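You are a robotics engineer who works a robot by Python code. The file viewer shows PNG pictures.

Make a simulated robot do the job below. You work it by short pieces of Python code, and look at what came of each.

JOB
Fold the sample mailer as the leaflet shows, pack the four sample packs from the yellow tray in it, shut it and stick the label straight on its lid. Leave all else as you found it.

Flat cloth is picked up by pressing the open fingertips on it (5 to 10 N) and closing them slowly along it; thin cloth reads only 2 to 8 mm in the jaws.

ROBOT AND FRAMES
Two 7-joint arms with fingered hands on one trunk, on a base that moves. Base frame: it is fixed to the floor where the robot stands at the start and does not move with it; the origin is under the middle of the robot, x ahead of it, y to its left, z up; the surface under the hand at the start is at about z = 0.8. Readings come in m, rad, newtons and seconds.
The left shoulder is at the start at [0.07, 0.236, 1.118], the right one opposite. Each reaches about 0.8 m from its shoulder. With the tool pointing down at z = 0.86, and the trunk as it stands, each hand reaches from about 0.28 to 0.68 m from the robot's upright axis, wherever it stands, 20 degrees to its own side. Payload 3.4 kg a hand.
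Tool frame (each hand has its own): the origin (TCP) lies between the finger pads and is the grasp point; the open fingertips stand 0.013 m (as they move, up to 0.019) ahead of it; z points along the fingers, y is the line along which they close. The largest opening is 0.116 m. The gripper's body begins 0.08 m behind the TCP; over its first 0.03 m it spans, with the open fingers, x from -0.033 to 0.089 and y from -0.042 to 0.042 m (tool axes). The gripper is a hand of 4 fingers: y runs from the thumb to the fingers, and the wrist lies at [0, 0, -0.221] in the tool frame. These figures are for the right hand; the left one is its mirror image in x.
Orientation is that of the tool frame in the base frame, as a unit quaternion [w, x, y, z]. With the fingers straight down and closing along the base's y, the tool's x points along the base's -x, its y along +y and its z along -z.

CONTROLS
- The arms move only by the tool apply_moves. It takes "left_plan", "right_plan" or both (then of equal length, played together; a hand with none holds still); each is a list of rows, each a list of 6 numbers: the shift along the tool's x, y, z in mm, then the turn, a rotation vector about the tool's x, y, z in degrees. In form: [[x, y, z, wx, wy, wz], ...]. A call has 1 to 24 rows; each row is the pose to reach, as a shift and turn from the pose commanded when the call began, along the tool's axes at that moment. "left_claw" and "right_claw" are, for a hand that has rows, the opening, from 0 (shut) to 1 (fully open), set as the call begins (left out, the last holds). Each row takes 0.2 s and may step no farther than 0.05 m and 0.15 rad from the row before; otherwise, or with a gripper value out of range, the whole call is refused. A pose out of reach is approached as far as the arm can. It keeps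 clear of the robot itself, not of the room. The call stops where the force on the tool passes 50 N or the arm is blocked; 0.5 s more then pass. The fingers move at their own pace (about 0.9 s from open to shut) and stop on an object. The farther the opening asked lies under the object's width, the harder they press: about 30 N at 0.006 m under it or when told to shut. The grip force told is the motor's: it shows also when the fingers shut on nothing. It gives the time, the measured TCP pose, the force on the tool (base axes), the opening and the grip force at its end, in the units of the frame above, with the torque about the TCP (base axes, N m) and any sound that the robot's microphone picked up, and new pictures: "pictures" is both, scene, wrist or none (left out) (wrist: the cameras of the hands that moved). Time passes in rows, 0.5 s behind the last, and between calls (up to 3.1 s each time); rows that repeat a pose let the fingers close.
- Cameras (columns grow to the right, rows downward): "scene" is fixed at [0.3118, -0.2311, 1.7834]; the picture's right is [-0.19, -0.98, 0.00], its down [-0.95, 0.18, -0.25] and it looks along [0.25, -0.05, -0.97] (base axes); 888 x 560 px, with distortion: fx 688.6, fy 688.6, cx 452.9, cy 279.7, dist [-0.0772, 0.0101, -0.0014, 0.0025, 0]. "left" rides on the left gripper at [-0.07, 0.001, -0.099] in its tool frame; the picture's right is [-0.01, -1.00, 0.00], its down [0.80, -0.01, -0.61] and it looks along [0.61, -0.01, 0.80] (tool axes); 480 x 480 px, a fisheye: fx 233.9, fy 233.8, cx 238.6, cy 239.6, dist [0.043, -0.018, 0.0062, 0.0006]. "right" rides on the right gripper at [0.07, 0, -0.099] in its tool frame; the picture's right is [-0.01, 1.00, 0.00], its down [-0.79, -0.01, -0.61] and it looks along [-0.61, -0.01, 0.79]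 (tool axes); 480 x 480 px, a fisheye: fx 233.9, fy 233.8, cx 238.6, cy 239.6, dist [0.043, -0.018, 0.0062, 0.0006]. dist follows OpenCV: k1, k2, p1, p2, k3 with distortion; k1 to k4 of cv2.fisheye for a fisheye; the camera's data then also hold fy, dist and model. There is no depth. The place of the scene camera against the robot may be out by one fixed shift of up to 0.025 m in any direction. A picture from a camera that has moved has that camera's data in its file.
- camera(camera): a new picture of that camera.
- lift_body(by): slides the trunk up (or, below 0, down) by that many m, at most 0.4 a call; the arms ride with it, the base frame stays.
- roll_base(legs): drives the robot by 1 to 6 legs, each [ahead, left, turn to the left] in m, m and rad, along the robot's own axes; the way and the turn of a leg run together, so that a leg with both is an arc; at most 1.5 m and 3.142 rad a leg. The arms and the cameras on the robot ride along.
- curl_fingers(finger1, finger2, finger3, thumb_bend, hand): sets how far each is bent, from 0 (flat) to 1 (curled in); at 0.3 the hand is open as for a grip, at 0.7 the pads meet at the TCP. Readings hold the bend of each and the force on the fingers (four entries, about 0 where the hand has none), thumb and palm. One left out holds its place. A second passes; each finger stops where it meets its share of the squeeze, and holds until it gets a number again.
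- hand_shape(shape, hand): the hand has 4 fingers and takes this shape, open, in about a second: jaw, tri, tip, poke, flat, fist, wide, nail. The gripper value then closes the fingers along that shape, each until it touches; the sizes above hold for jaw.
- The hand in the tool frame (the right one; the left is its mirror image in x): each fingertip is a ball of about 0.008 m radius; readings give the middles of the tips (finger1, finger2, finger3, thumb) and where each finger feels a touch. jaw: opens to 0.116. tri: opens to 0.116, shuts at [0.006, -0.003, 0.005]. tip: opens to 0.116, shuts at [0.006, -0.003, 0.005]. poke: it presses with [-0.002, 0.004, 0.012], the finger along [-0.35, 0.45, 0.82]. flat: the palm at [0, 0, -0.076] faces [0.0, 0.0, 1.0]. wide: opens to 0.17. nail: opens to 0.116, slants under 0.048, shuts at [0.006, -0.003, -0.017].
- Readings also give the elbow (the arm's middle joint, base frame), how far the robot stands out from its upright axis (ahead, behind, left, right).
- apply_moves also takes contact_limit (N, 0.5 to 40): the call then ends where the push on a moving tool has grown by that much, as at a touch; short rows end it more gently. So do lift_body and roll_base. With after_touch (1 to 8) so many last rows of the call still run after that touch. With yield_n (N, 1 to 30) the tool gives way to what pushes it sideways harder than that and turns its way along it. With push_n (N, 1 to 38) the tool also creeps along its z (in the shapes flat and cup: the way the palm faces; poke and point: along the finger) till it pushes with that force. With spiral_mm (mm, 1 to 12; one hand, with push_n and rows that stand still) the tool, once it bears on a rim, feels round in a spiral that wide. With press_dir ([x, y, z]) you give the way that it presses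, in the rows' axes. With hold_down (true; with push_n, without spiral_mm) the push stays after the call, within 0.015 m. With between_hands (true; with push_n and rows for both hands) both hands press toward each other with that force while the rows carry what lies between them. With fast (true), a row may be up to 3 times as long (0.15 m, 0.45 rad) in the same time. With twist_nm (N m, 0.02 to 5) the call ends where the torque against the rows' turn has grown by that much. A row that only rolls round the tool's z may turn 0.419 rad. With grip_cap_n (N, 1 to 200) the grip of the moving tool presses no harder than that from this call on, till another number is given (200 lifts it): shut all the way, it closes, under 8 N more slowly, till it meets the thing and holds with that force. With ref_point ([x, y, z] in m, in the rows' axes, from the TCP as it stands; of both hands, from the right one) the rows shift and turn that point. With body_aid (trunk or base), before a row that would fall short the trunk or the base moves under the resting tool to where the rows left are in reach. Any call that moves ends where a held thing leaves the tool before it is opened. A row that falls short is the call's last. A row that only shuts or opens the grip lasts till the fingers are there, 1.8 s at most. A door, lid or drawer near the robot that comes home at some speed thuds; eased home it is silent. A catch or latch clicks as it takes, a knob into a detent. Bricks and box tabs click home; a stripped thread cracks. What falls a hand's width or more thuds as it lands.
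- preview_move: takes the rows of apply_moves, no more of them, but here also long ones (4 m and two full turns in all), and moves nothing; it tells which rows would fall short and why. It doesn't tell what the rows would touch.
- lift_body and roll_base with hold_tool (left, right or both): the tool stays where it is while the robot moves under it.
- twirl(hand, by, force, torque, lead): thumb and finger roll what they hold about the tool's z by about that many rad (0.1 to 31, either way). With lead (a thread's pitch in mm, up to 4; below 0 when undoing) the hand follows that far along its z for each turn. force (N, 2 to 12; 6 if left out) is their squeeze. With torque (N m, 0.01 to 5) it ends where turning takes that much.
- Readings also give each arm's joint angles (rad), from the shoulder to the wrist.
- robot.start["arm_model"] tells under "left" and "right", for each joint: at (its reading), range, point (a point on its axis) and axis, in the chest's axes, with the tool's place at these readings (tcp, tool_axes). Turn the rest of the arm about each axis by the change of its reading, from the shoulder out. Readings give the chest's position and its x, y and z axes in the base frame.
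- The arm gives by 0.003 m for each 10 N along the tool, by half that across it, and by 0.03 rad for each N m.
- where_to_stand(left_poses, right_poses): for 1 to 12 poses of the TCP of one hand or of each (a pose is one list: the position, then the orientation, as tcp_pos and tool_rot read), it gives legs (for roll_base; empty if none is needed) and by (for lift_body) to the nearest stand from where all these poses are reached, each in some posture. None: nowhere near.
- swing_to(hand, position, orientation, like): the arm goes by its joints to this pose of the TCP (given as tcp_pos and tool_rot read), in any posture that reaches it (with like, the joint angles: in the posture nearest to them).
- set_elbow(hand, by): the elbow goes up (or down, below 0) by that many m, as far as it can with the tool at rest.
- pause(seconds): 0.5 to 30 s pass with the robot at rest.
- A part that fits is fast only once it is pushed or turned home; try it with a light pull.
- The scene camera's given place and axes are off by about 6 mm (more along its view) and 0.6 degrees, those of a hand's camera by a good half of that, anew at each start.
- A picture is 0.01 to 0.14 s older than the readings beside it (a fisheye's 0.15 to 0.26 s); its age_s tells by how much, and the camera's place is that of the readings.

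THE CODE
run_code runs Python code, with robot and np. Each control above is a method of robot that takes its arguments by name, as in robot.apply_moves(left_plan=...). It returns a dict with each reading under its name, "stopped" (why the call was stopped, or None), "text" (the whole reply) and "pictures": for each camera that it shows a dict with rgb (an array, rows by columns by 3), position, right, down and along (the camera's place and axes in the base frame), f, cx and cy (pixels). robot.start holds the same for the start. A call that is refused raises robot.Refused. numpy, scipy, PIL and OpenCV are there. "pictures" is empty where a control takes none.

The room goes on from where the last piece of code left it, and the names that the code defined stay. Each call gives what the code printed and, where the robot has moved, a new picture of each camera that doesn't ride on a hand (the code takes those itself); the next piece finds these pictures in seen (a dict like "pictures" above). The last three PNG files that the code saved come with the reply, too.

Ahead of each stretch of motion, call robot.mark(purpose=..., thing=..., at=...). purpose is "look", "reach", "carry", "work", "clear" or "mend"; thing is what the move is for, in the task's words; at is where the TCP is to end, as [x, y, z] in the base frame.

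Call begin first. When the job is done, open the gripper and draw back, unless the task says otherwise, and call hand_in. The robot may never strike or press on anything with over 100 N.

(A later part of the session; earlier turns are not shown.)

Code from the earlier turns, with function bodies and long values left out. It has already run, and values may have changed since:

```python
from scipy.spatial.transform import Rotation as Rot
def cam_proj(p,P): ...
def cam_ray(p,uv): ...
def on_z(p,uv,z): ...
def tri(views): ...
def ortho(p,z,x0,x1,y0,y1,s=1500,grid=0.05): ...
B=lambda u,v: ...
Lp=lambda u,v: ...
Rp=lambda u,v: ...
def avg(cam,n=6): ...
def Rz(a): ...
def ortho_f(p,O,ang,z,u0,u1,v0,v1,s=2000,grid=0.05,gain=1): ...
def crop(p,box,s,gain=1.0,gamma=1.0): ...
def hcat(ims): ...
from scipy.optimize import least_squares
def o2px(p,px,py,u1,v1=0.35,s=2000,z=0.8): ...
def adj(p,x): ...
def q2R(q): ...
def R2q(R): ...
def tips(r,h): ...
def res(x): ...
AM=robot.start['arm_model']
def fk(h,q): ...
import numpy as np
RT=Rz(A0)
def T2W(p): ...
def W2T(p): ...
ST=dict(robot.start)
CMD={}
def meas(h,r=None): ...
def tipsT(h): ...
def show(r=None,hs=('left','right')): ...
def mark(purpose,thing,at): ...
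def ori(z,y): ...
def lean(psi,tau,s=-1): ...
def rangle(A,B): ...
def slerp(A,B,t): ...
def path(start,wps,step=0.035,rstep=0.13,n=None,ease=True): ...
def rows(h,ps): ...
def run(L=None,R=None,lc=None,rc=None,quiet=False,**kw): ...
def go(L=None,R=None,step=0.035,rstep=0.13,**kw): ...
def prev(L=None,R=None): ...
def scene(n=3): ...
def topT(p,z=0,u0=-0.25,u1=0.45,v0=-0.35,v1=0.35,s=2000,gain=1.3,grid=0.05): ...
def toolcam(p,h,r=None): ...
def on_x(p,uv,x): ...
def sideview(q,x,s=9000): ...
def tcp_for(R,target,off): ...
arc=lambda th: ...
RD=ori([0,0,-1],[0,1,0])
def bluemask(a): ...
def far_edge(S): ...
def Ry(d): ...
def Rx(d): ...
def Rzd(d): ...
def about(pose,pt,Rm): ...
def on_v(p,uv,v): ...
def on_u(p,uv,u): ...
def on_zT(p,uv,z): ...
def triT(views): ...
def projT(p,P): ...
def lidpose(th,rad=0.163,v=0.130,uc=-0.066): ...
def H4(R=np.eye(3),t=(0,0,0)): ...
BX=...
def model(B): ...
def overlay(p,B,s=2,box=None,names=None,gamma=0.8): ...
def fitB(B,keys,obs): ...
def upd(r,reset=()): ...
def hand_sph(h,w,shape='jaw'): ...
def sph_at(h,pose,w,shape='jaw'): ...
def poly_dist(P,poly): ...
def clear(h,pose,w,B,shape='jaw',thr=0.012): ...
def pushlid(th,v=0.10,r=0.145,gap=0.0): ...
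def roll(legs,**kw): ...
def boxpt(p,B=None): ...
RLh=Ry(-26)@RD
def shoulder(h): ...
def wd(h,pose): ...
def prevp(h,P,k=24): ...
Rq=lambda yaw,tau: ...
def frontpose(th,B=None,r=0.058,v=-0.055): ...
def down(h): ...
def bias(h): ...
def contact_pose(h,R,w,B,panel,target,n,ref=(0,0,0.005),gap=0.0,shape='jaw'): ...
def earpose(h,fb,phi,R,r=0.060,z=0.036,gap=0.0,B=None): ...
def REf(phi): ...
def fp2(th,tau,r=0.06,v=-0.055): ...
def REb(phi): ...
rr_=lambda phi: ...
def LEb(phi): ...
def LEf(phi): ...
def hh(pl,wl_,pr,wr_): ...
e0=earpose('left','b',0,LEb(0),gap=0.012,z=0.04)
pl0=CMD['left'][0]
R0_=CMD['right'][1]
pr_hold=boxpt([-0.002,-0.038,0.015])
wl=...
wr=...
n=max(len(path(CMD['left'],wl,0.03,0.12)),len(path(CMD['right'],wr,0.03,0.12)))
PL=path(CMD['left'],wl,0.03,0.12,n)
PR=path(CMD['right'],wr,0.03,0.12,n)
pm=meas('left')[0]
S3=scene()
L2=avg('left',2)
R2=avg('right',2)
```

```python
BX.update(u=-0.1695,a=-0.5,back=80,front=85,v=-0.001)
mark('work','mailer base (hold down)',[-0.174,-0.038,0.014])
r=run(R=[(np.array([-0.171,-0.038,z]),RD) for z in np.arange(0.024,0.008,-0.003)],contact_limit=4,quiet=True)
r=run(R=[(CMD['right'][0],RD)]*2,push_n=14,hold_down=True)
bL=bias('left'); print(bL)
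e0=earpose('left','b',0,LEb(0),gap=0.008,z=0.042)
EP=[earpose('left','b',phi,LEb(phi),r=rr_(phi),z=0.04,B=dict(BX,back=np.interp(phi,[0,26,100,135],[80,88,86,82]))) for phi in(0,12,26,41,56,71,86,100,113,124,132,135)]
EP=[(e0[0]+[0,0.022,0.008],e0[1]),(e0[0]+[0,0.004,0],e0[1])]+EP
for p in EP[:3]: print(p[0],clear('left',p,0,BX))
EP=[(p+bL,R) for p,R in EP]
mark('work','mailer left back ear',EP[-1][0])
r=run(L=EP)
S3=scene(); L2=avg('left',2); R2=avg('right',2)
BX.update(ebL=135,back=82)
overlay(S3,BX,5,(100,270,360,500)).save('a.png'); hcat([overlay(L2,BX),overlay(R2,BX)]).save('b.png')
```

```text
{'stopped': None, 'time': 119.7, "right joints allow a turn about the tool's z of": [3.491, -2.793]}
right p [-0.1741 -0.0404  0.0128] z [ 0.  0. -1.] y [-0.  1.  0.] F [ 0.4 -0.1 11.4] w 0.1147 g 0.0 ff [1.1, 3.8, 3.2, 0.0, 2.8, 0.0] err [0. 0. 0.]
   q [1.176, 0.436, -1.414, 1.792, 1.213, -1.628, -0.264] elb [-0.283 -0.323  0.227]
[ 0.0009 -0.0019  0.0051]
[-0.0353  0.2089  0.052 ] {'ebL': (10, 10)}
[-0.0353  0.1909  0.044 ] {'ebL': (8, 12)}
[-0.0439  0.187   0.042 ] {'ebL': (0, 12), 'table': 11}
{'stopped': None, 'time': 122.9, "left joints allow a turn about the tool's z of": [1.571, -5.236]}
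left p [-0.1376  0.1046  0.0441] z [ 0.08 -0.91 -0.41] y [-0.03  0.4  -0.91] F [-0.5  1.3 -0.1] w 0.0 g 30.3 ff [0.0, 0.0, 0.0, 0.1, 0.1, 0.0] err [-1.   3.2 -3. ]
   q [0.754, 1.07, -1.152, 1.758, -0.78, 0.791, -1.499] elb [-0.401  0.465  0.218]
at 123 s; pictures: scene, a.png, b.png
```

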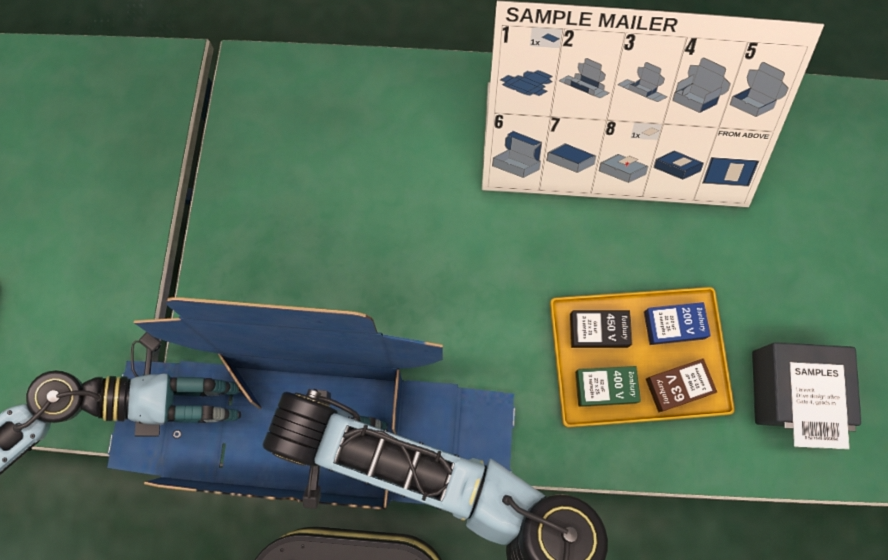

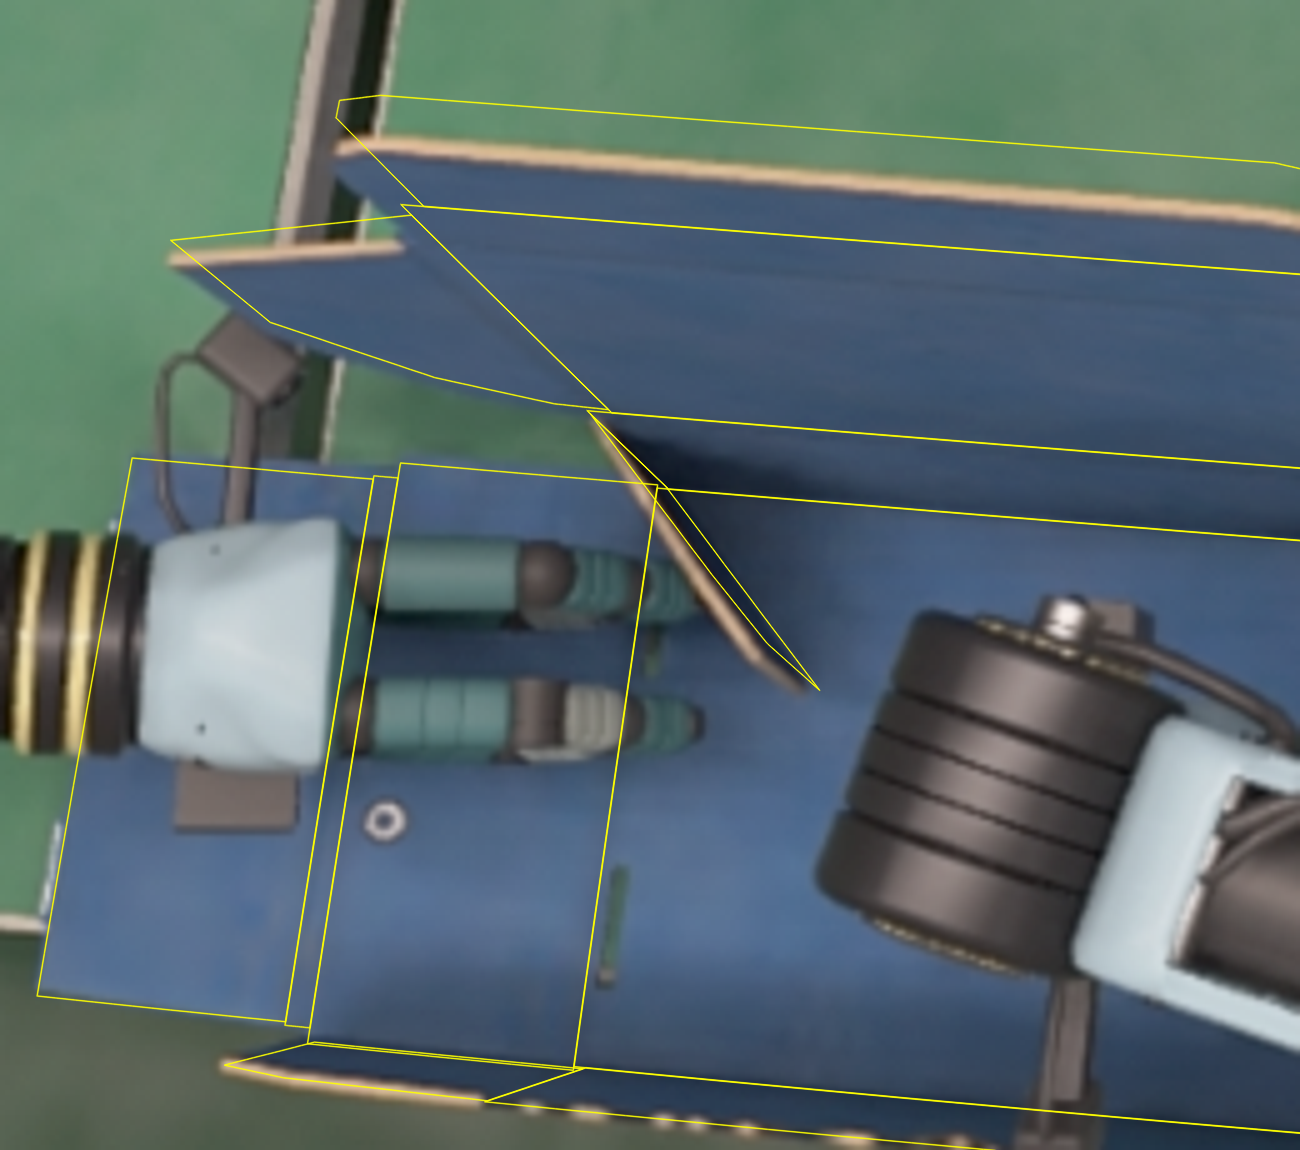

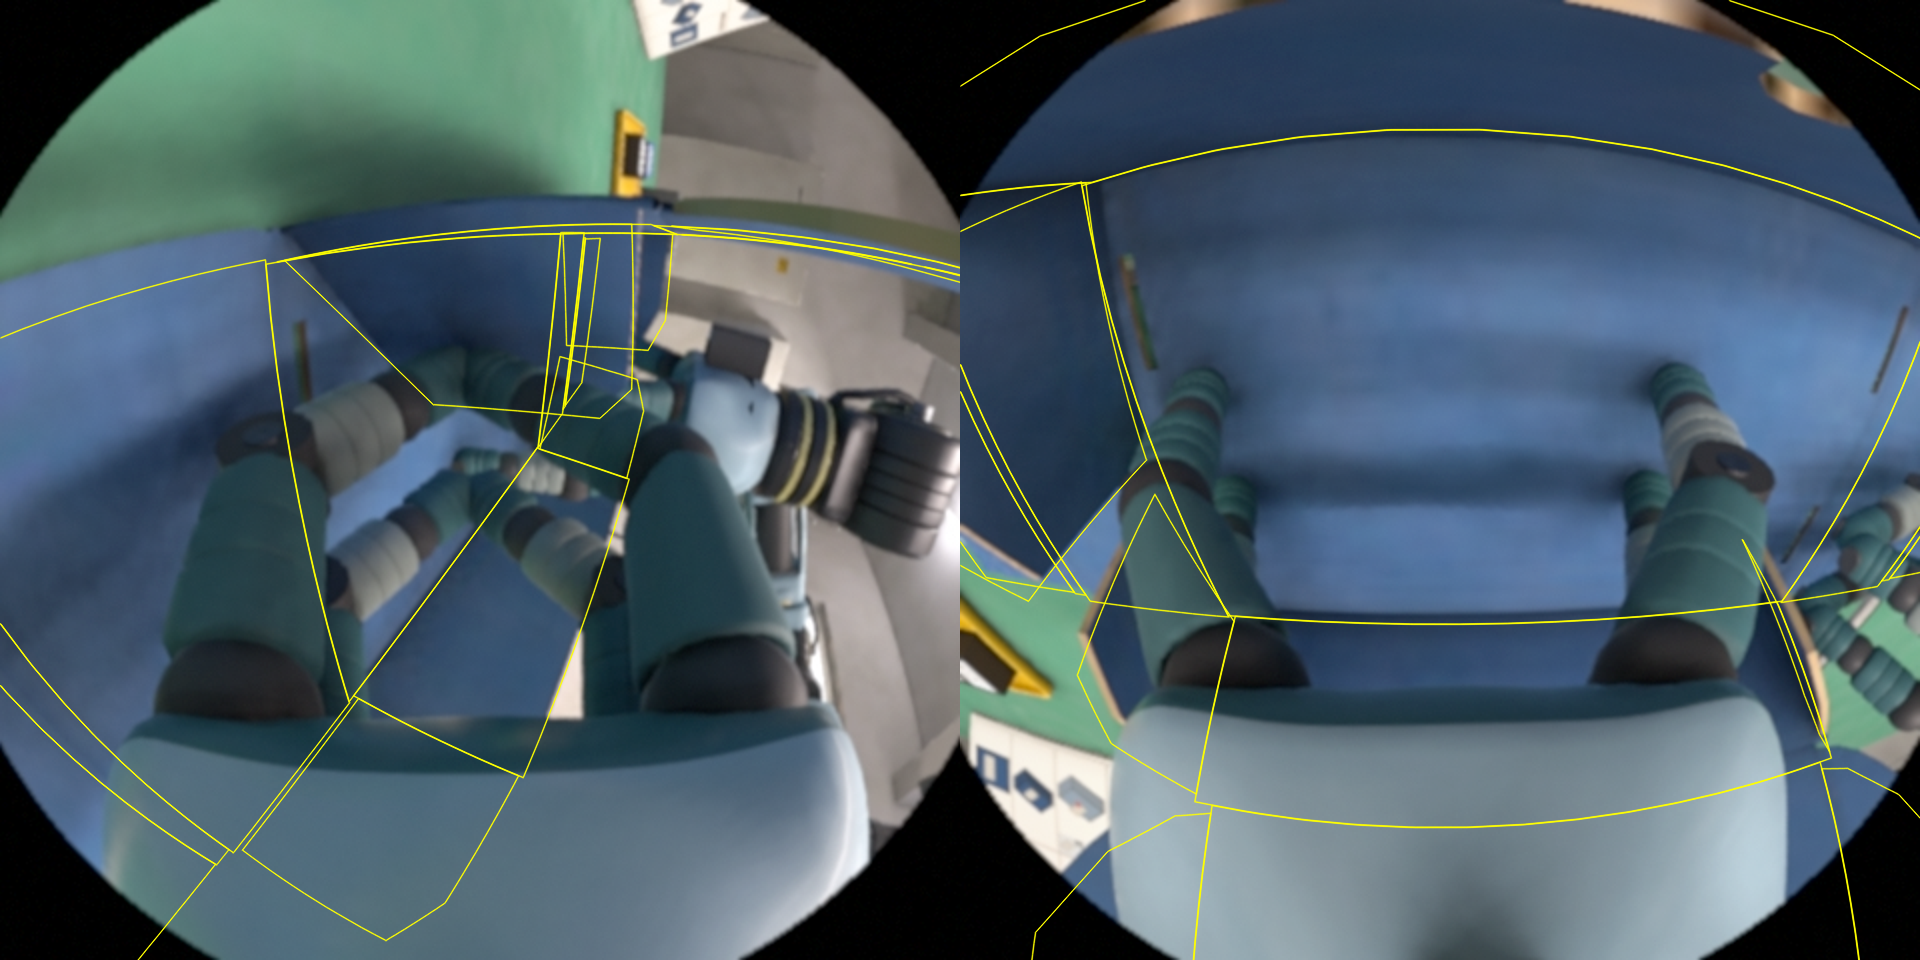

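```python
BX.update(ebL=90,back=84.5)
pz=earpose('left','b',139,LEb(135),r=0.054,z=0.04,B=dict(BX,back=82))
cur=(pz[0]+bL,pz[1])
e0=earpose('left','f',0,LEf(0),gap=0.012,z=0.04)
wl=[(np.array([-0.146,0.15,0.043])+bL,LEb(135)),(np.array([-0.19,0.235,0.048])+bL,slerp(LEb(135),LEf(0),.3)),(np.array([-0.285,0.24,0.045])+bL,slerp(LEb(135),LEf(0),.85)),(e0[0]+[0,0.008,0]+bL,LEf(0))]
PL=path(cur,wl,0.03,0.12)
for p in PL: print(p[0],wd('left',p),clear('left',(p[0]-bL,p[1]),0,BX))
EP=[earpose('left','f',phi,LEf(phi),r=rr_(phi),z=0.038) for phi in(0,12,26,41,56,71,86,100,113,124,133,137)]
EP=[(p+bL,R) for p,R in EP]
prevp('left',[cur]+PL+EP)
mark('reach','mailer left front ear',PL[-1][0])
r=run(L=[cur,cur]+PL)
bL=bias('left')
EP=[earpose('left','f',phi,LEf(phi),r=rr_(phi),z=0.038) for phi in(0,12,26,41,56,71,86,100,113,124,133,137)]
EP=[(p+bL,R) for p,R in EP]
if not r['stopped']:
    mark('work','mailer left front ear',EP[-1][0])
    r=run(L=EP)
S3=scene(); L2=avg('left',2); R2=avg('right',2)
BX.update(efL=135)
overlay(S3,BX,5,(100,300,360,530)).save('a.png'); hcat([overlay(L2,BX),overlay(R2,BX)]).save('b.png')
```

```text
[-0.1386  0.1151  0.0475] 0.415 {'ebL': (-10, 1), 'sL': (9, 4), 'table': 11}
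[-0.1442  0.1433  0.048 ] 0.416 {'ebL': (4, 10), 'sL': (10, 4), 'table': 12}
[-0.1561  0.1692  0.0493] 0.408 {'s1L': (12, 4), 's2L': (12, 24)}
[-0.1693  0.1947  0.0508] 0.4 {}
[-0.1825  0.2202  0.0523] 0.394 {}
[-0.2033  0.2338  0.0527] 0.377 {}
[-0.232   0.2353  0.0517] 0.347 {}
[-0.2607  0.2368  0.0508] 0.319 {}
[-0.2856  0.2331  0.0499] 0.291 {}
[-0.2939  0.2056  0.0485] 0.266 {'efL': (10, 30)}
[-0.2972  0.1946  0.048 ] 0.256 {}
every row is in reach
{'stopped': None, 'time': 126.0, "left joints allow a turn about the tool's z of": [1.396, -6.283]}
left p [-0.2972  0.1976  0.0444] z [ 0.25 -0.78 -0.57] y [-0.18  0.54 -0.82] F [-0.   0.1  0.2] w 0.0 g 29.9 ff [0.1, 0.0, 0.0, 0.0, 0.1, 0.0] err [-0.   3.  -3.6]
   q [0.454, 1.881, -1.234, 2.426, -0.358, 0.394, -1.941] elb [-0.533  0.505  0.376]
{'stopped': None, 'time': 128.9, "left joints allow a turn about the tool's z of": [1.745, -5.061]}
left p [-0.1978  0.1041  0.0418] z [-0.   -0.89 -0.46] y [ 0.    0.46 -0.89] F [0.2 0.9 0.2] w 0.0 g 30.5 ff [0.0, 0.0, 0.1, 0.0, 0.1, 0.0] err [ 0.5  2.6 -2.1]
   q [0.653, 1.183, -1.096, 1.963, -0.899, 0.792, -1.426] elb [-0.429  0.48   0.227]
at 129 s; pictures: scene, a.png, b.png
```

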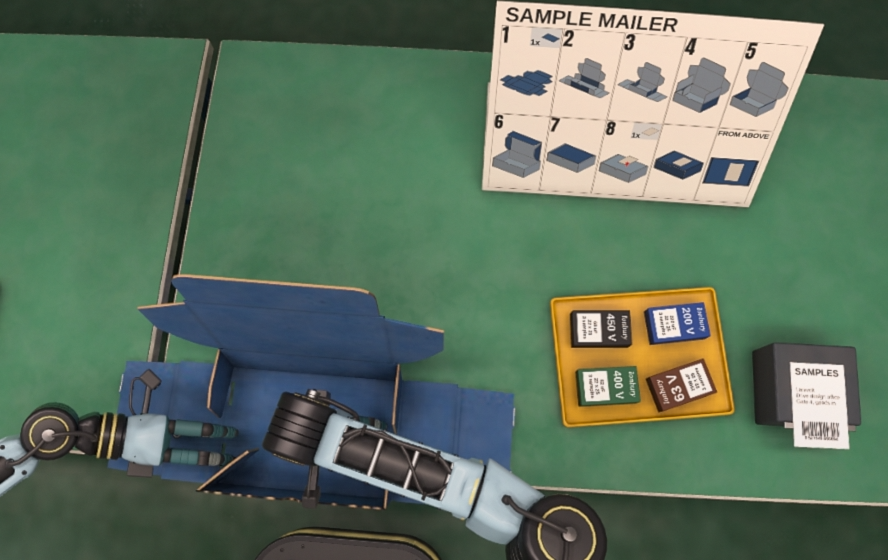

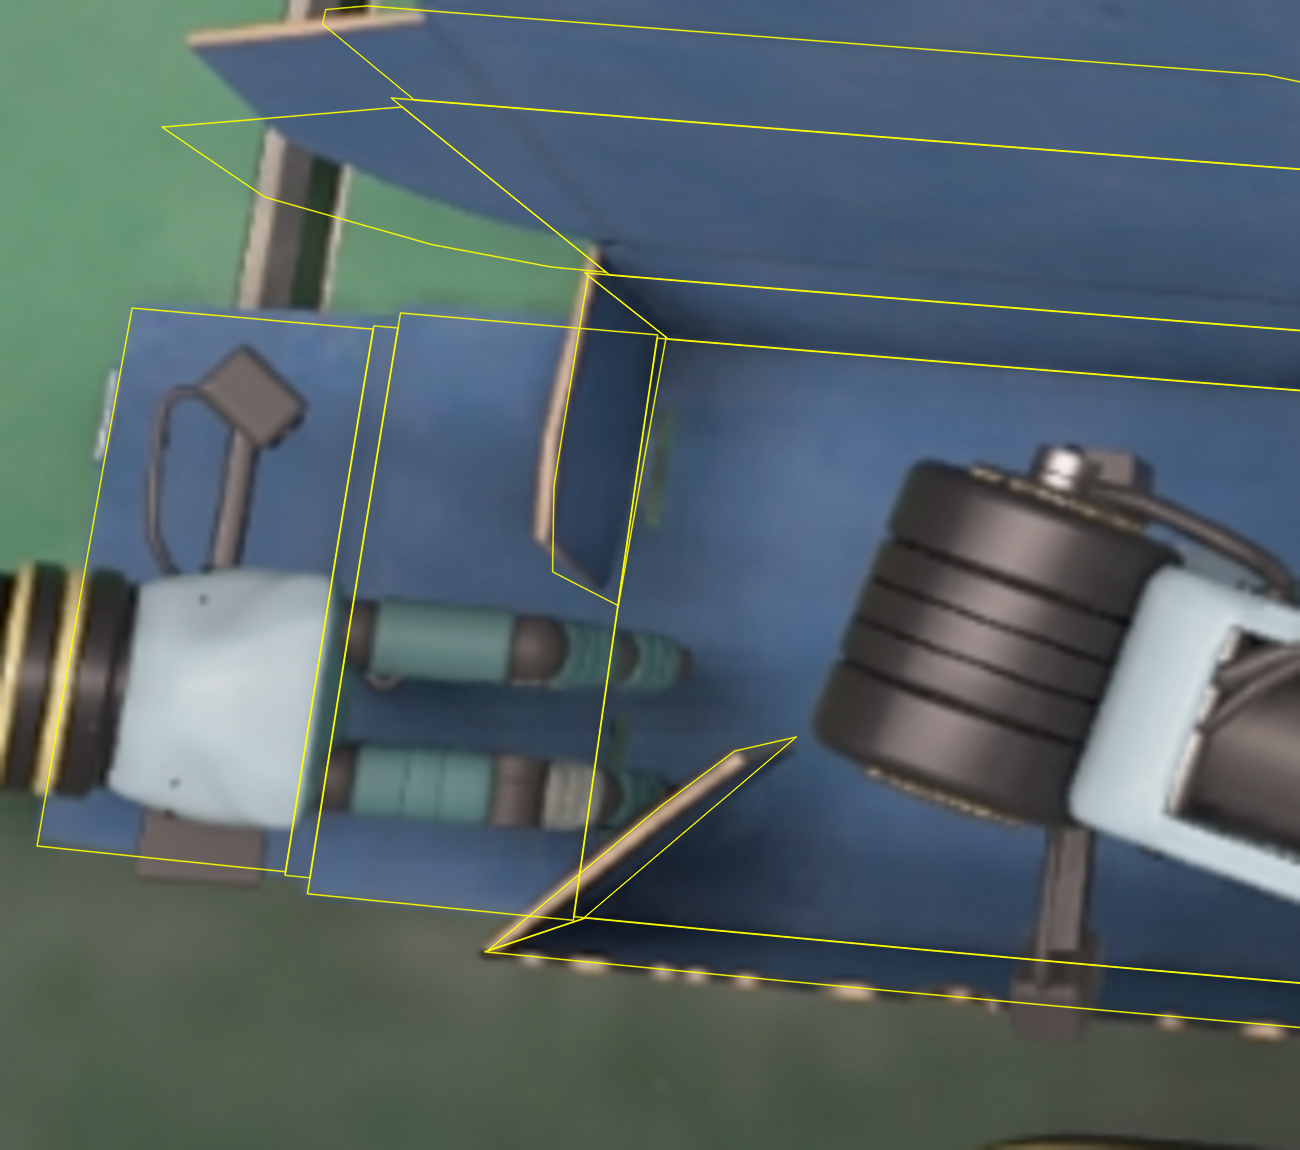

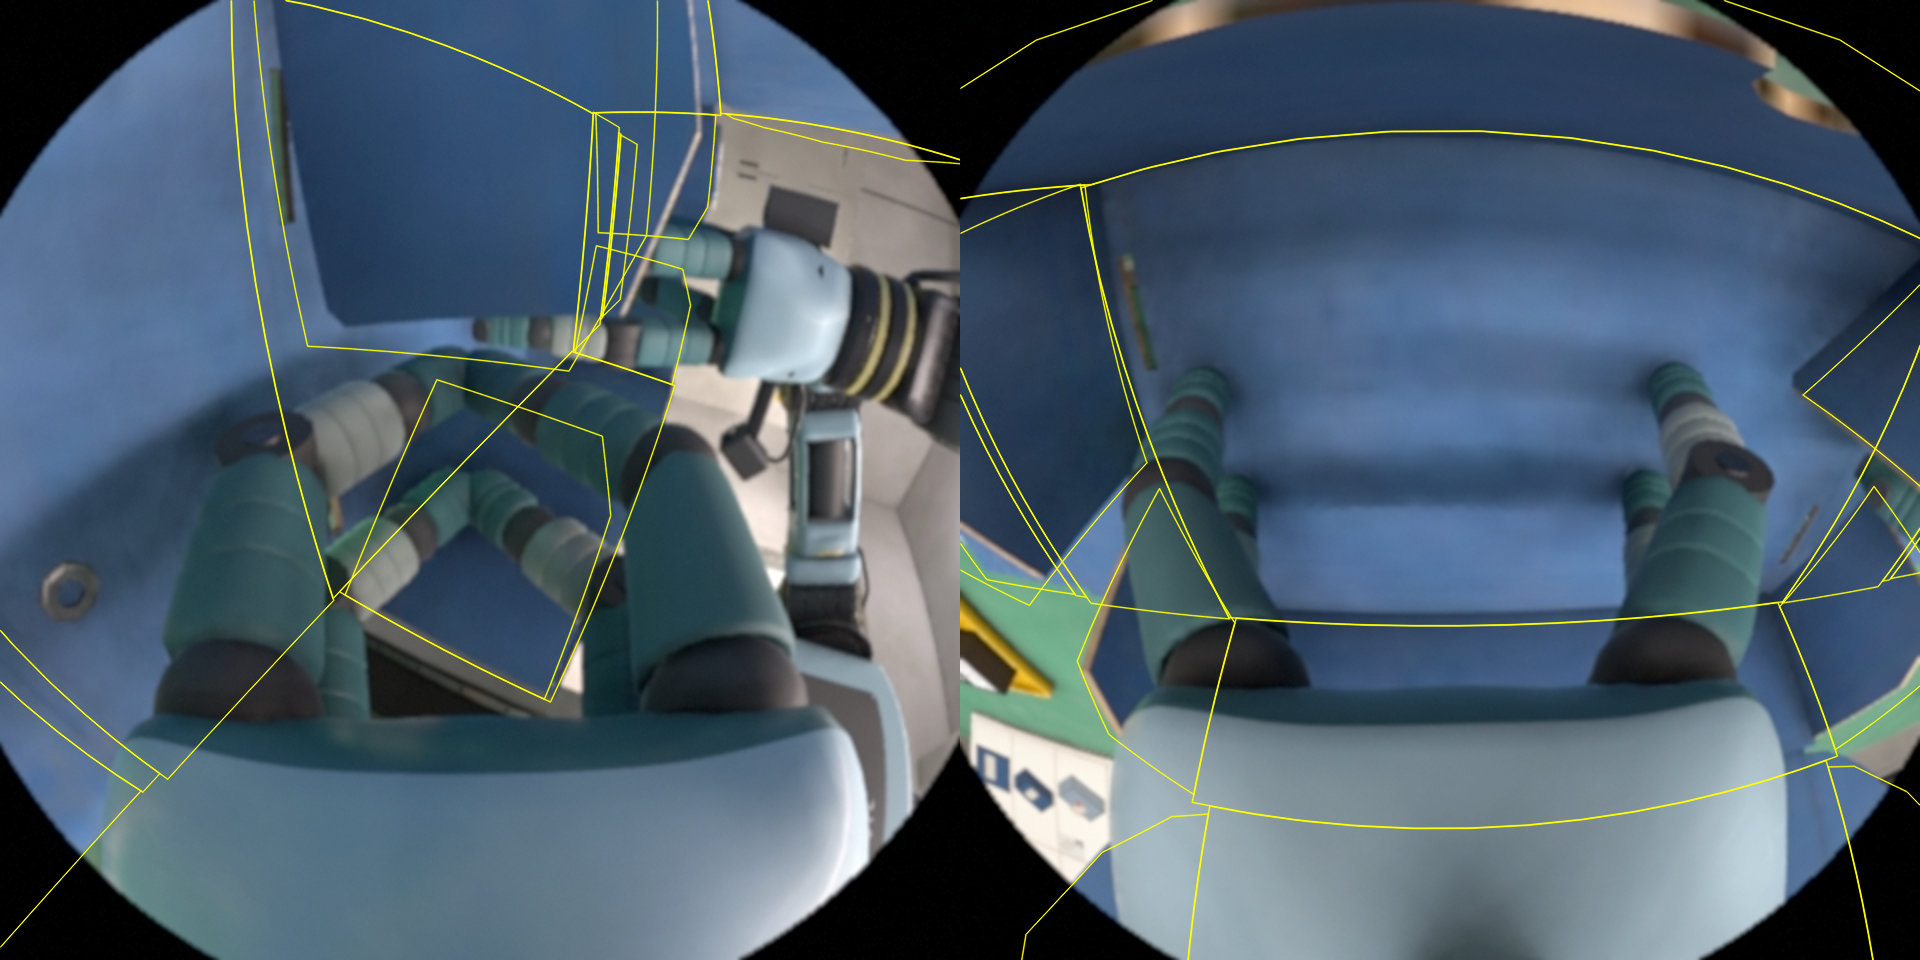

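```python
BX.update(efL=92,ebL=89,back=79.5,front=85)
def clear(h,pose,w,B,shape='jaw',thr=0.012,skip=()):
    P,rr=sph_at(h,pose,w,shape); o={}
    for n,poly in model(B).items():
        if n in skip: continue
        d=poly_dist(P,poly)-rr-0.0012; i=d.argmin()
        if d[i]<thr: o[n]=(round(d[i]*1000),int(i))
    d=np.hypot(np.maximum(-0.2255-P[:,0],0),np.maximum(P[:,2],0))-rr; i=d.argmin()
    if d[i]<thr: o['table']=(round(d[i]*1000),int(i))
    return o
def sideR(h,psi,tau):
    "jaw in the upright plane, pointing inward (psi=90) or forward (psi=0); +y toward the box's left"
    return Rzd(BX['a'])@(lean(-psi,tau,-1) if h=='left' else lean(psi,tau,+1))
def sidepose(h,th,w,psi,tau,ub,r=0.135):
    sg=1 if h=='left' else -1; t=np.radians(th); R=sideR(h,psi,tau)
    M=boxpt([ub,sg*(0.128+r*np.cos(t)+0.0095*np.sin(t)),0.001+r*np.sin(t)-0.0095*np.cos(t)])
    return (tcp_for(R,M,[0,-sg*(w/2+0.008),0.005]),R)
def side_angle(h,pose,w,th0):
    k='L' if h=='left' else 'R'; P,rr=sph_at(h,pose,w)
    for th in np.arange(min(th0+35,110),-0.1,-1.):
        m=model(dict(BX,**{'s'+k:th}))
        if min((poly_dist(P,m[n+k])-rr-0.0012).min() for n in('s','s1','s2'))<=0: return th
    return 0
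W=0.075
SP=[(-9,35,72,-0.083),(-3,35,72,-0.080),(4,35,72,-0.079),(12,36,72,-0.076),(21,39,72,-0.072),(30,44,72,-0.068),(39,50,73,-0.063),(47,56,74,-0.056),(55,63,76,-0.046),(63,70,78,-0.035),(71,77,81,-0.024),(78,83,84,-0.014),(84,88,87,-0.009),(88,90,88,-0.008)]
P1=[sidepose('left',th,W,psi,tau,ub) for th,psi,tau,ub in SP]
for p,s in zip(P1,SP):
    a=side_angle('left',p,W,s[0]); print(s[0],a,p[0],wd('left',p),clear('left',p,W,dict(BX,sL=a)))
bL=bias('left'); Rc=CMD['left'][1]; s0=P1[0]
wl=[(np.array([-0.205,0.15,0.045]),Rc),(np.array([-0.26,0.225,0.06]),slerp(Rc,s0[1],.35)),(np.array([-0.315,0.27,0.02]),slerp(Rc,s0[1],.75)),(s0[0]+[-0.028,0.008,0.004],s0[1]),s0]
P0=path((CMD['left'][0]-bL,Rc),wl,0.03,0.12)
for p in P0: print(p[0],wd('left',p),clear('left',p,0,BX),clear('left',p,W,BX))
prevp('left',P0+P1)
```

```text
-9 0 [-0.2655  0.2705 -0.0712] 0.367 {'s2L': (10, 33), 'table': (6, 30)}
-3 0.0 [-0.2625  0.2729 -0.0573] 0.357 {'s2L': (-2, 32), 'table': (3, 30)}
4 6.0 [-0.2615  0.2739 -0.0408] 0.343 {'s2L': (-2, 32), 'table': (2, 30)}
12 13.0 [-0.2583  0.2729 -0.022 ] 0.33 {'s2L': (-2, 32)}
21 22.0 [-0.2538  0.269  -0.0012] 0.319 {'s2L': (-1, 10)}
30 32.0 [-0.2487  0.2624  0.0185] 0.313 {'s2L': (-2, 10), 'table': (9, 20)}
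39 42.0 [-0.2419  0.2524  0.0365] 0.316 {'s2L': (-1, 10), 'table': (-1, 20)}
47 50.0 [-0.2331  0.241   0.0509] 0.323 {'s2L': (-1, 10), 'table': (-2, 20)}
55 57.0 [-0.2207  0.2268  0.0632] 0.339 {'s2L': (-2, 10), 'table': (8, 24)}
63 65.0 [-0.2076  0.2106  0.0735] 0.359 {'s2L': (-1, 10)}
71 72.0 [-0.1945  0.1919  0.0814] 0.383 {'s2L': (-1, 10)}
78 78.0 [-0.1832  0.1741  0.0863] 0.407 {'s2L': (-2, 10)}
84 84.0 [-0.1774  0.158   0.0891] 0.426 {'s2L': (0, 10)}
88 87.0 [-0.1762  0.1479  0.0903] 0.431 {'ebL': (10, 20), 'sL': (6, 20), 's2L': (-2, 10)}
[-0.2006  0.1217  0.043 ] 0.372 {'efL': (-10, 12)} {'base': (2, 0), 'efL': (8, 0), 'sL': (-9, 0), 's1L': (12, 24), 'table': (-7, 0)}
[-0.2056  0.1508  0.0452] 0.373 {'efL': (10, 10)} {'efL': (-3, 10), 'sL': (-8, 0), 's1L': (1, 23), 's2L': (2, 4), 'table': (-5, 0)}
[-0.223   0.1745  0.0499] 0.349 {} {'sL': (-3, 0), 's1L': (0, 21), 's2L': (1, 22), 'table': (-1, 20)}
[-0.2403  0.1982  0.0546] 0.329 {} {'sL': (5, 0), 's1L': (2, 20), 's2L': (2, 20), 'table': (4, 20)}
[-0.2577  0.2219  0.0594] 0.312 {} {'s2L': (6, 20)}
[-0.2747  0.237   0.0493] 0.302 {} {'s2L': (8, 20)}
[-0.2916  0.2509  0.037 ] 0.297 {} {}
[-0.3086  0.2647  0.0247] 0.297 {} {}
[-0.3106  0.2717  0.0021] 0.31 {} {}
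[-0.3035  0.2745 -0.0266] 0.33 {} {}
[-0.2965  0.2773 -0.0554] 0.352 {} {}
[-0.2769  0.2737 -0.0696] 0.364 {} {}
[-0.2655  0.2705 -0.0712] 0.367 {} {'s2L': (10, 33), 'table': (6, 30)}
every row is in reach
at 129 s; pictures: scene
```

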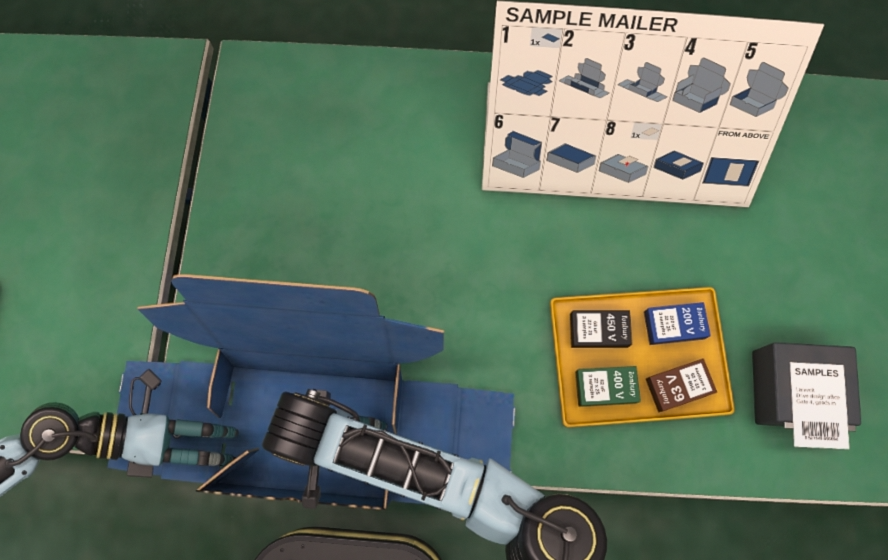

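```python
W=0.066
SP=[(-11,22,72,-0.082,.118),(-4,22,72,-0.081,.118),(4,22,72,-0.081,.118),(12,24,72,-0.079,.12),(21,28,71,-0.076,.123),(30,33,70,-0.073,.128),(39,39,70,-0.071,.134),(47,46,71,-0.068,.138),(55,55,73,-0.060,.14),(63,64,76,-0.048,.14),(71,73,80,-0.033,.14),(78,81,84,-0.019,.139),(84,87,87,-0.011,.138),(88,90,88,-0.008,.138)]
P1=[sidepose('left',th,W,psi,tau,ub,r_) for th,psi,tau,ub,r_ in SP]
for p,s in zip(P1,SP):
    a=side_angle('left',p,W,s[0]); print(s[0],a,p[0],wd('left',p),clear('left',p,W,dict(BX,sL=a)))
s0=P1[0]
wl=[(np.array([-0.205,0.15,0.046]),Rc),(np.array([-0.26,0.225,0.062]),slerp(Rc,s0[1],.3)),(np.array([-0.31,0.265,0.02]),slerp(Rc,s0[1],.7)),(s0[0]+[-0.03,0.006,0.004],s0[1]),(s0[0]+[-0.006,0,0],s0[1])]
P0=path((CMD['left'][0]-bL,Rc),wl,0.03,0.12)
for p in P0: print(p[0],wd('left',p),clear('left',p,0,BX),clear('left',p,W,BX))
prevp('left',P0+P1)
mark('reach','mailer left side wall',s0[0])
r=run(L=[(p+bL,R) for p,R in P0[:6]],quiet=True)
r=run(L=[(p+bL,R) for p,R in P0[6:]],lc=W/0.116)
print(tipsT('left'))
S3=scene(); L2=avg('left',2)
overlay(S3,BX,5,(80,300,360,530)).save('a.png'); overlay(L2,BX).save('b.png')
```

```text
-11 0 [-0.2655  0.2484 -0.0683] 0.338 {'table': (9, 30)}
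-4 0 [-0.2645  0.2514 -0.0542] 0.325 {'s2L': (2, 32), 'table': (8, 30)}
4 5.0 [-0.2644  0.2527 -0.0377] 0.31 {'s1L': (10, 10), 's2L': (-1, 31), 'table': (8, 30)}
12 13.0 [-0.2622  0.2543 -0.0208] 0.298 {'s1L': (10, 10), 's2L': (-1, 32)}
21 22.0 [-0.2592  0.2545 -0.0009] 0.285 {'s2L': (-1, 10)}
30 33.0 [-0.256   0.2536  0.02  ] 0.274 {'s2L': (-1, 10)}
39 42.0 [-0.2529  0.2496  0.0411] 0.27 {'s2L': (-1, 10)}
47 50.0 [-0.2479  0.2418  0.0583] 0.276 {'s2L': (-2, 10)}
55 58.0 [-0.2371  0.2294  0.0725] 0.295 {'s2L': (-2, 10)}
63 65.0 [-0.2221  0.2128  0.0829] 0.323 {'s2L': (-2, 10)}
71 73.0 [-0.2043  0.1934  0.0908] 0.357 {'s2L': (0, 10)}
78 79.0 [-0.1884  0.1745  0.0947] 0.392 {'s2L': (0, 10)}
84 84.0 [-0.1795  0.1581  0.0966] 0.417 {'s2L': (-1, 10)}
88 87.0 [-0.1762  0.1478  0.0978] 0.427 {'ebL': (10, 20), 'sL': (5, 0), 's2L': (-2, 10)}
[-0.2005  0.1211  0.0434] 0.372 {'efL': (-10, 32)} {'base': (0, 0), 'efL': (4, 0), 'sL': (-5, 0), 'table': (-3, 0)}
[-0.2049  0.1494  0.0459] 0.374 {'efL': (9, 10)} {'efL': (-5, 10), 'sL': (-3, 0), 's1L': (3, 4), 's2L': (4, 24), 'table': (-1, 0)}
[-0.2214  0.1724  0.0508] 0.349 {} {'sL': (2, 0), 's1L': (5, 22), 's2L': (6, 3), 'table': (4, 20)}
[-0.2382  0.1953  0.0557] 0.327 {} {'sL': (8, 0), 's1L': (7, 20), 's2L': (7, 20), 'table': (9, 20)}
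[-0.255   0.2182  0.0605] 0.309 {} {'s2L': (12, 20)}
[-0.2685  0.2318  0.0549] 0.297 {} {'s2L': (8, 20)}
[-0.2806  0.2415  0.0447] 0.288 {} {}
[-0.2927  0.2512  0.0345] 0.283 {} {}
[-0.3048  0.2608  0.0244] 0.281 {} {}
[-0.3073  0.2631  0.0045] 0.288 {} {}
[-0.3026  0.2596 -0.0227] 0.302 {} {}
[-0.298   0.2562 -0.0499] 0.32 {} {}
[-0.2825  0.2512 -0.0665] 0.334 {} {}
[-0.2715  0.2484 -0.0683] 0.337 {} {}
every row is in reach
{'stopped': None, 'time': 132.1, 'left hand out of reach, approached as far as the arm can': 'row 5 (row 5: joint 3, 7 at its end (1 is at the shoulder); short by 0.03 m and 0.122 rad)', "left joints allow a turn about the tool's z of": [0.0, -6.283]}
left p [-0.3095  0.2603  0.0051] z [ 0.73 -0.59 -0.35] y [-0.26  0.23 -0.94] F [ 0.6 -1.3  0.5] w 0.0659 g 0.1 ff [0.0, 0.0, 0.1, 0.0, 0.0, 0.0] err [-37.5  14.5  71.3]
   q [1.41, 2.082, -2.569, 2.299, 0.48, 0.466, -3.032] elb [-0.638  0.485  0.32 ]
[[-0.3045  0.2809 -0.0345]
 [-0.328   0.2523 -0.0357]
 [-0.3078  0.2336  0.0414]
 [-0.2837  0.2628  0.0421]]
at 132 s; pictures: scene, a.png, b.png
```

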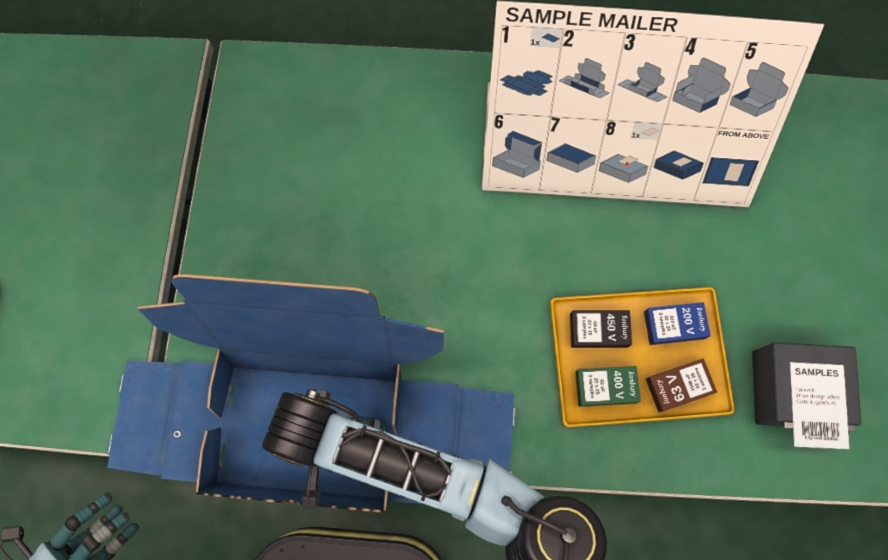

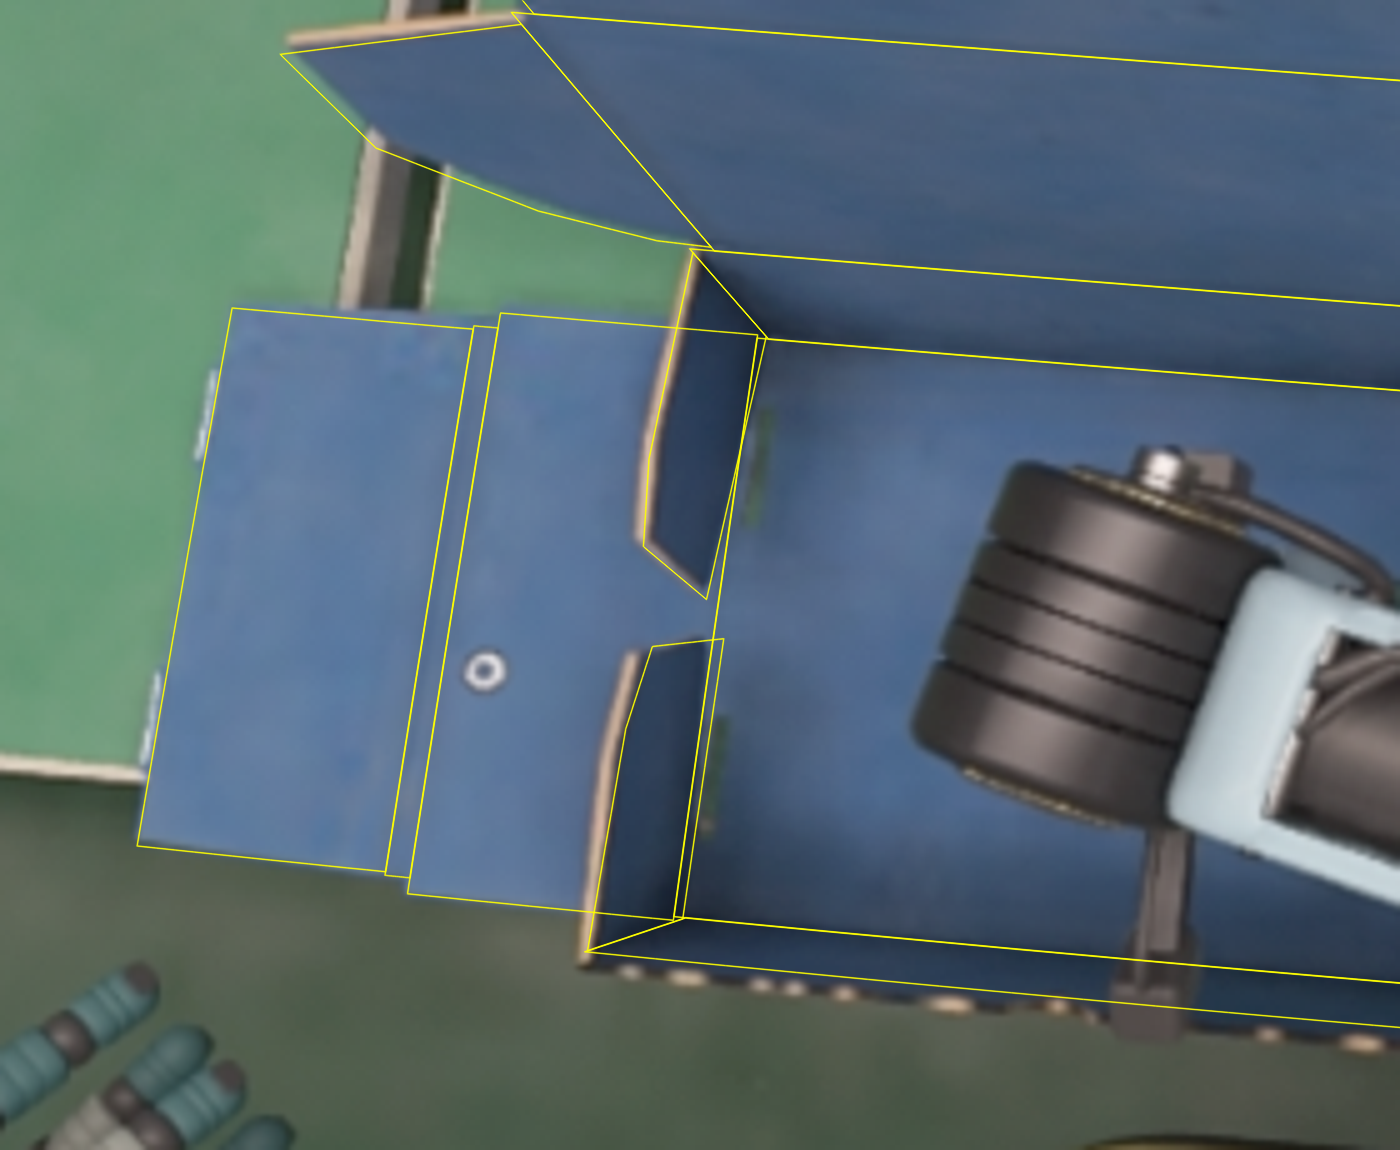

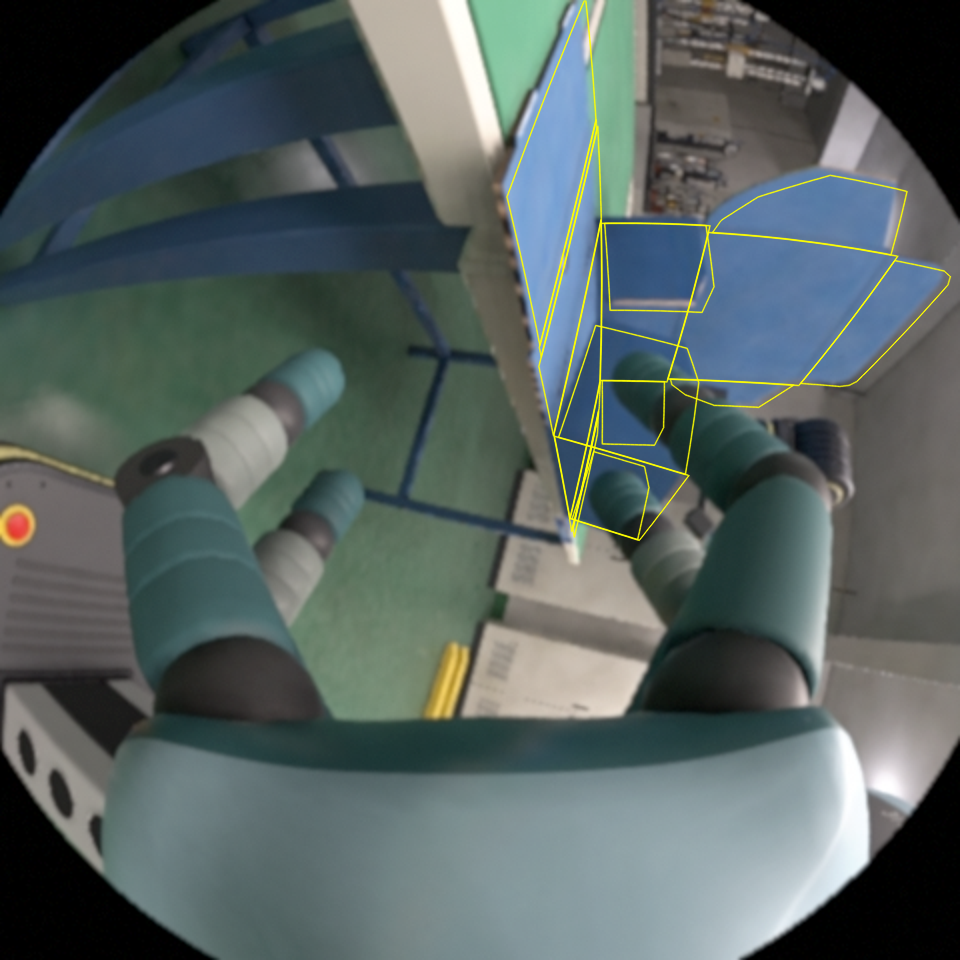

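```python
def run(L=None,R=None,lc=None,rc=None,quiet=False,**kw):
    P={h:list(v) for h,v in(('left',L),('right',R)) if v}
    n=max(len(v) for v in P.values())
    for h in P: P[h]+=[P[h][-1]]*(n-len(P[h]))
    for i in range(0,n,24):
        a={h+'_plan':rows(h,v[i:i+24]) for h,v in P.items()}
        if i==0:
            if lc is not None: a['left_claw']=float(lc)
            if rc is not None: a['right_claw']=float(rc)
        r=robot.apply_moves(**a,**kw); upd(r)
        if 'out of reach' in r['text']: r['stopped']=r['stopped'] or 'short'; quiet=False
        for h,v in P.items():
            if r['stopped'] or 'push_n' in kw or 'yield_n' in kw: CMD[h]=meas(h)
            else: CMD[h]=v[i:i+24][-1]
        if r['stopped']: quiet=False; break
    if not quiet: show(r,tuple(P))
    return r
CMD['left']=meas('left')
pv=robot.preview_move(left_plan=[[0,0,0,0,0,0]]); print(pv['text']); print(W2T(pv['left fingertips at the last pose, as now bent (base frame)']))
def fkT(h,q):
    p,R,pts=fk(h,q); C=np.array(ST['chest axes']).T; c=np.array(ST['chest position'])
    return W2T(C@p+c),RT.T@C@R,W2T(pts@C.T+c)
def ik(h,pose,q0,ez=None,wz=3.0):
    lo,hi=np.array(AM[h]['range']).T
    def f(q):
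        p,R,pts=fkT(h,q); e=np.r_[(p-pose[0])*100,Rot.from_matrix(R.T@pose[1]).as_rotvec()*20,(q-q0)*0.05]
        return np.r_[e,(pts[3,2]-ez)*wz] if ez is not None else e
    s=least_squares(f,np.clip(q0,lo+1e-3,hi-1e-3),bounds=(lo,hi)); p,R,pts=fkT(h,s.x)
    return s.x,round(float(np.linalg.norm(s.fun[:6])),2),pts[3]
qn=np.array(ST['left_joint angles'])
for ez in(0.28,0.22,0.16,0.12):
    print('ez',ez); q=qn
    for p in [CMD['left']]+[P1[i] for i in(0,4,6,8,10,13)]:
        q,e,el=ik('left',p,q,ez); print('  ',q.round(2),e,el.round(2))
```

```text
every row is in reach
left fingertips at the last pose, as now bent (base frame): [[0.339, 0.273, 0.765], [0.308, 0.251, 0.765], [0.324, 0.227, 0.842], [0.355, 0.249, 0.842]]
[[-0.3029  0.2846 -0.036 ]
 [-0.3271  0.2552 -0.036 ]
 [-0.3054  0.2362  0.041 ]
 [-0.2812  0.2656  0.041 ]]
ez 0.28
   [ 1.42  2.08 -2.57  2.3   0.46  0.45 -3.  ] 0.09 [-0.64  0.49  0.32]
   [ 1.46  1.82 -2.57  2.15  0.83  0.41 -3.  ] 7.63 [-0.57  0.51  0.3 ]
   [ 1.57  2.06 -2.57  2.33  0.65  0.26 -3.  ] 2.92 [-0.63  0.49  0.3 ]
   [ 1.65  2.12 -2.53  2.36  0.01  0.26 -2.41] 0.0 [-0.64  0.48  0.29]
   [ 1.76  1.99 -2.44  2.27 -0.35  0.51 -1.96] 0.0 [-0.61  0.5   0.28]
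   [ 1.52  1.55 -2.18  2.01  0.07  0.78 -2.24] 0.0 [-0.49  0.51  0.3 ]
   [ 1.33  1.18 -1.97  1.67  0.13  1.09 -2.24] 0.0 [-0.4   0.48  0.28]
ez 0.22
   [ 1.42  2.08 -2.57  2.3   0.46  0.45 -3.  ] 0.09 [-0.64  0.49  0.32]
   [ 1.46  1.82 -2.57  2.15  0.83  0.41 -3.  ] 7.63 [-0.57  0.51  0.3 ]
   [ 1.57  2.06 -2.57  2.33  0.65  0.26 -3.  ] 2.92 [-0.63  0.49  0.3 ]
   [ 1.72  2.17 -2.57  2.37 -0.26  0.26 -2.17] 0.01 [-0.66  0.47  0.28]
   [ 1.98  2.13 -2.57  2.27 -0.67  0.59 -1.7 ] 0.01 [-0.63  0.48  0.25]
   [ 1.29  1.55 -1.95  2.01  0.06  0.78 -2.23] 0.0 [-0.49  0.51  0.3 ]
   [ 0.64  1.17 -1.12  1.67 -0.23  1.1  -1.97] 0.0 [-0.43  0.48  0.23]
ez 0.16
   [ 1.42  2.08 -2.57  2.3   0.46  0.45 -3.  ] 0.09 [-0.64  0.49  0.32]
   [ 1.46  1.82 -2.57  2.15  0.83  0.41 -3.  ] 7.63 [-0.57  0.51  0.3 ]
   [ 1.57  2.06 -2.57  2.33  0.65  0.26 -3.  ] 2.92 [-0.63  0.49  0.3 ]
   [ 1.72  2.18 -2.57  2.37 -0.26  0.26 -2.16] 0.02 [-0.66  0.47  0.28]
   [ 1.98  2.13 -2.57  2.27 -0.67  0.59 -1.7 ] 0.02 [-0.63  0.48  0.25]
   [ 0.98  1.55 -1.63  2.01  0.05  0.78 -2.23] 0.01 [-0.49  0.51  0.3 ]
   [ 0.21  0.97 -0.5   1.67 -0.6   1.2  -1.71] 0.0 [-0.46  0.46  0.17]
ez 0.12
   [ 1.42  2.08 -2.57  2.3   0.46  0.45 -3.  ] 0.09 [-0.64  0.49  0.32]
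   [ 1.46  1.82 -2.57  2.15  0.83  0.41 -3.  ] 7.63 [-0.57  0.51  0.3 ]
   [ 1.57  2.06 -2.57  2.33  0.65  0.26 -3.  ] 2.92 [-0.63  0.49  0.3 ]
   [ 1.73  2.18 -2.57  2.37 -0.27  0.26 -2.16] 0.03 [-0.66  0.47  0.28]
   [ 1.98  2.14 -2.57  2.27 -0.67  0.59 -1.69] 0.03 [-0.63  0.48  0.25]
   [-0.39  0.71  0.23  2.01 -1.05  1.18 -1.4 ] 0.0 [-0.57  0.42  0.12]
   [ 0.08  0.74 -0.2   1.67 -0.88  1.36 -1.54] 0.0 [-0.47  0.42  0.12]
at 132 s; pictures: scene
```

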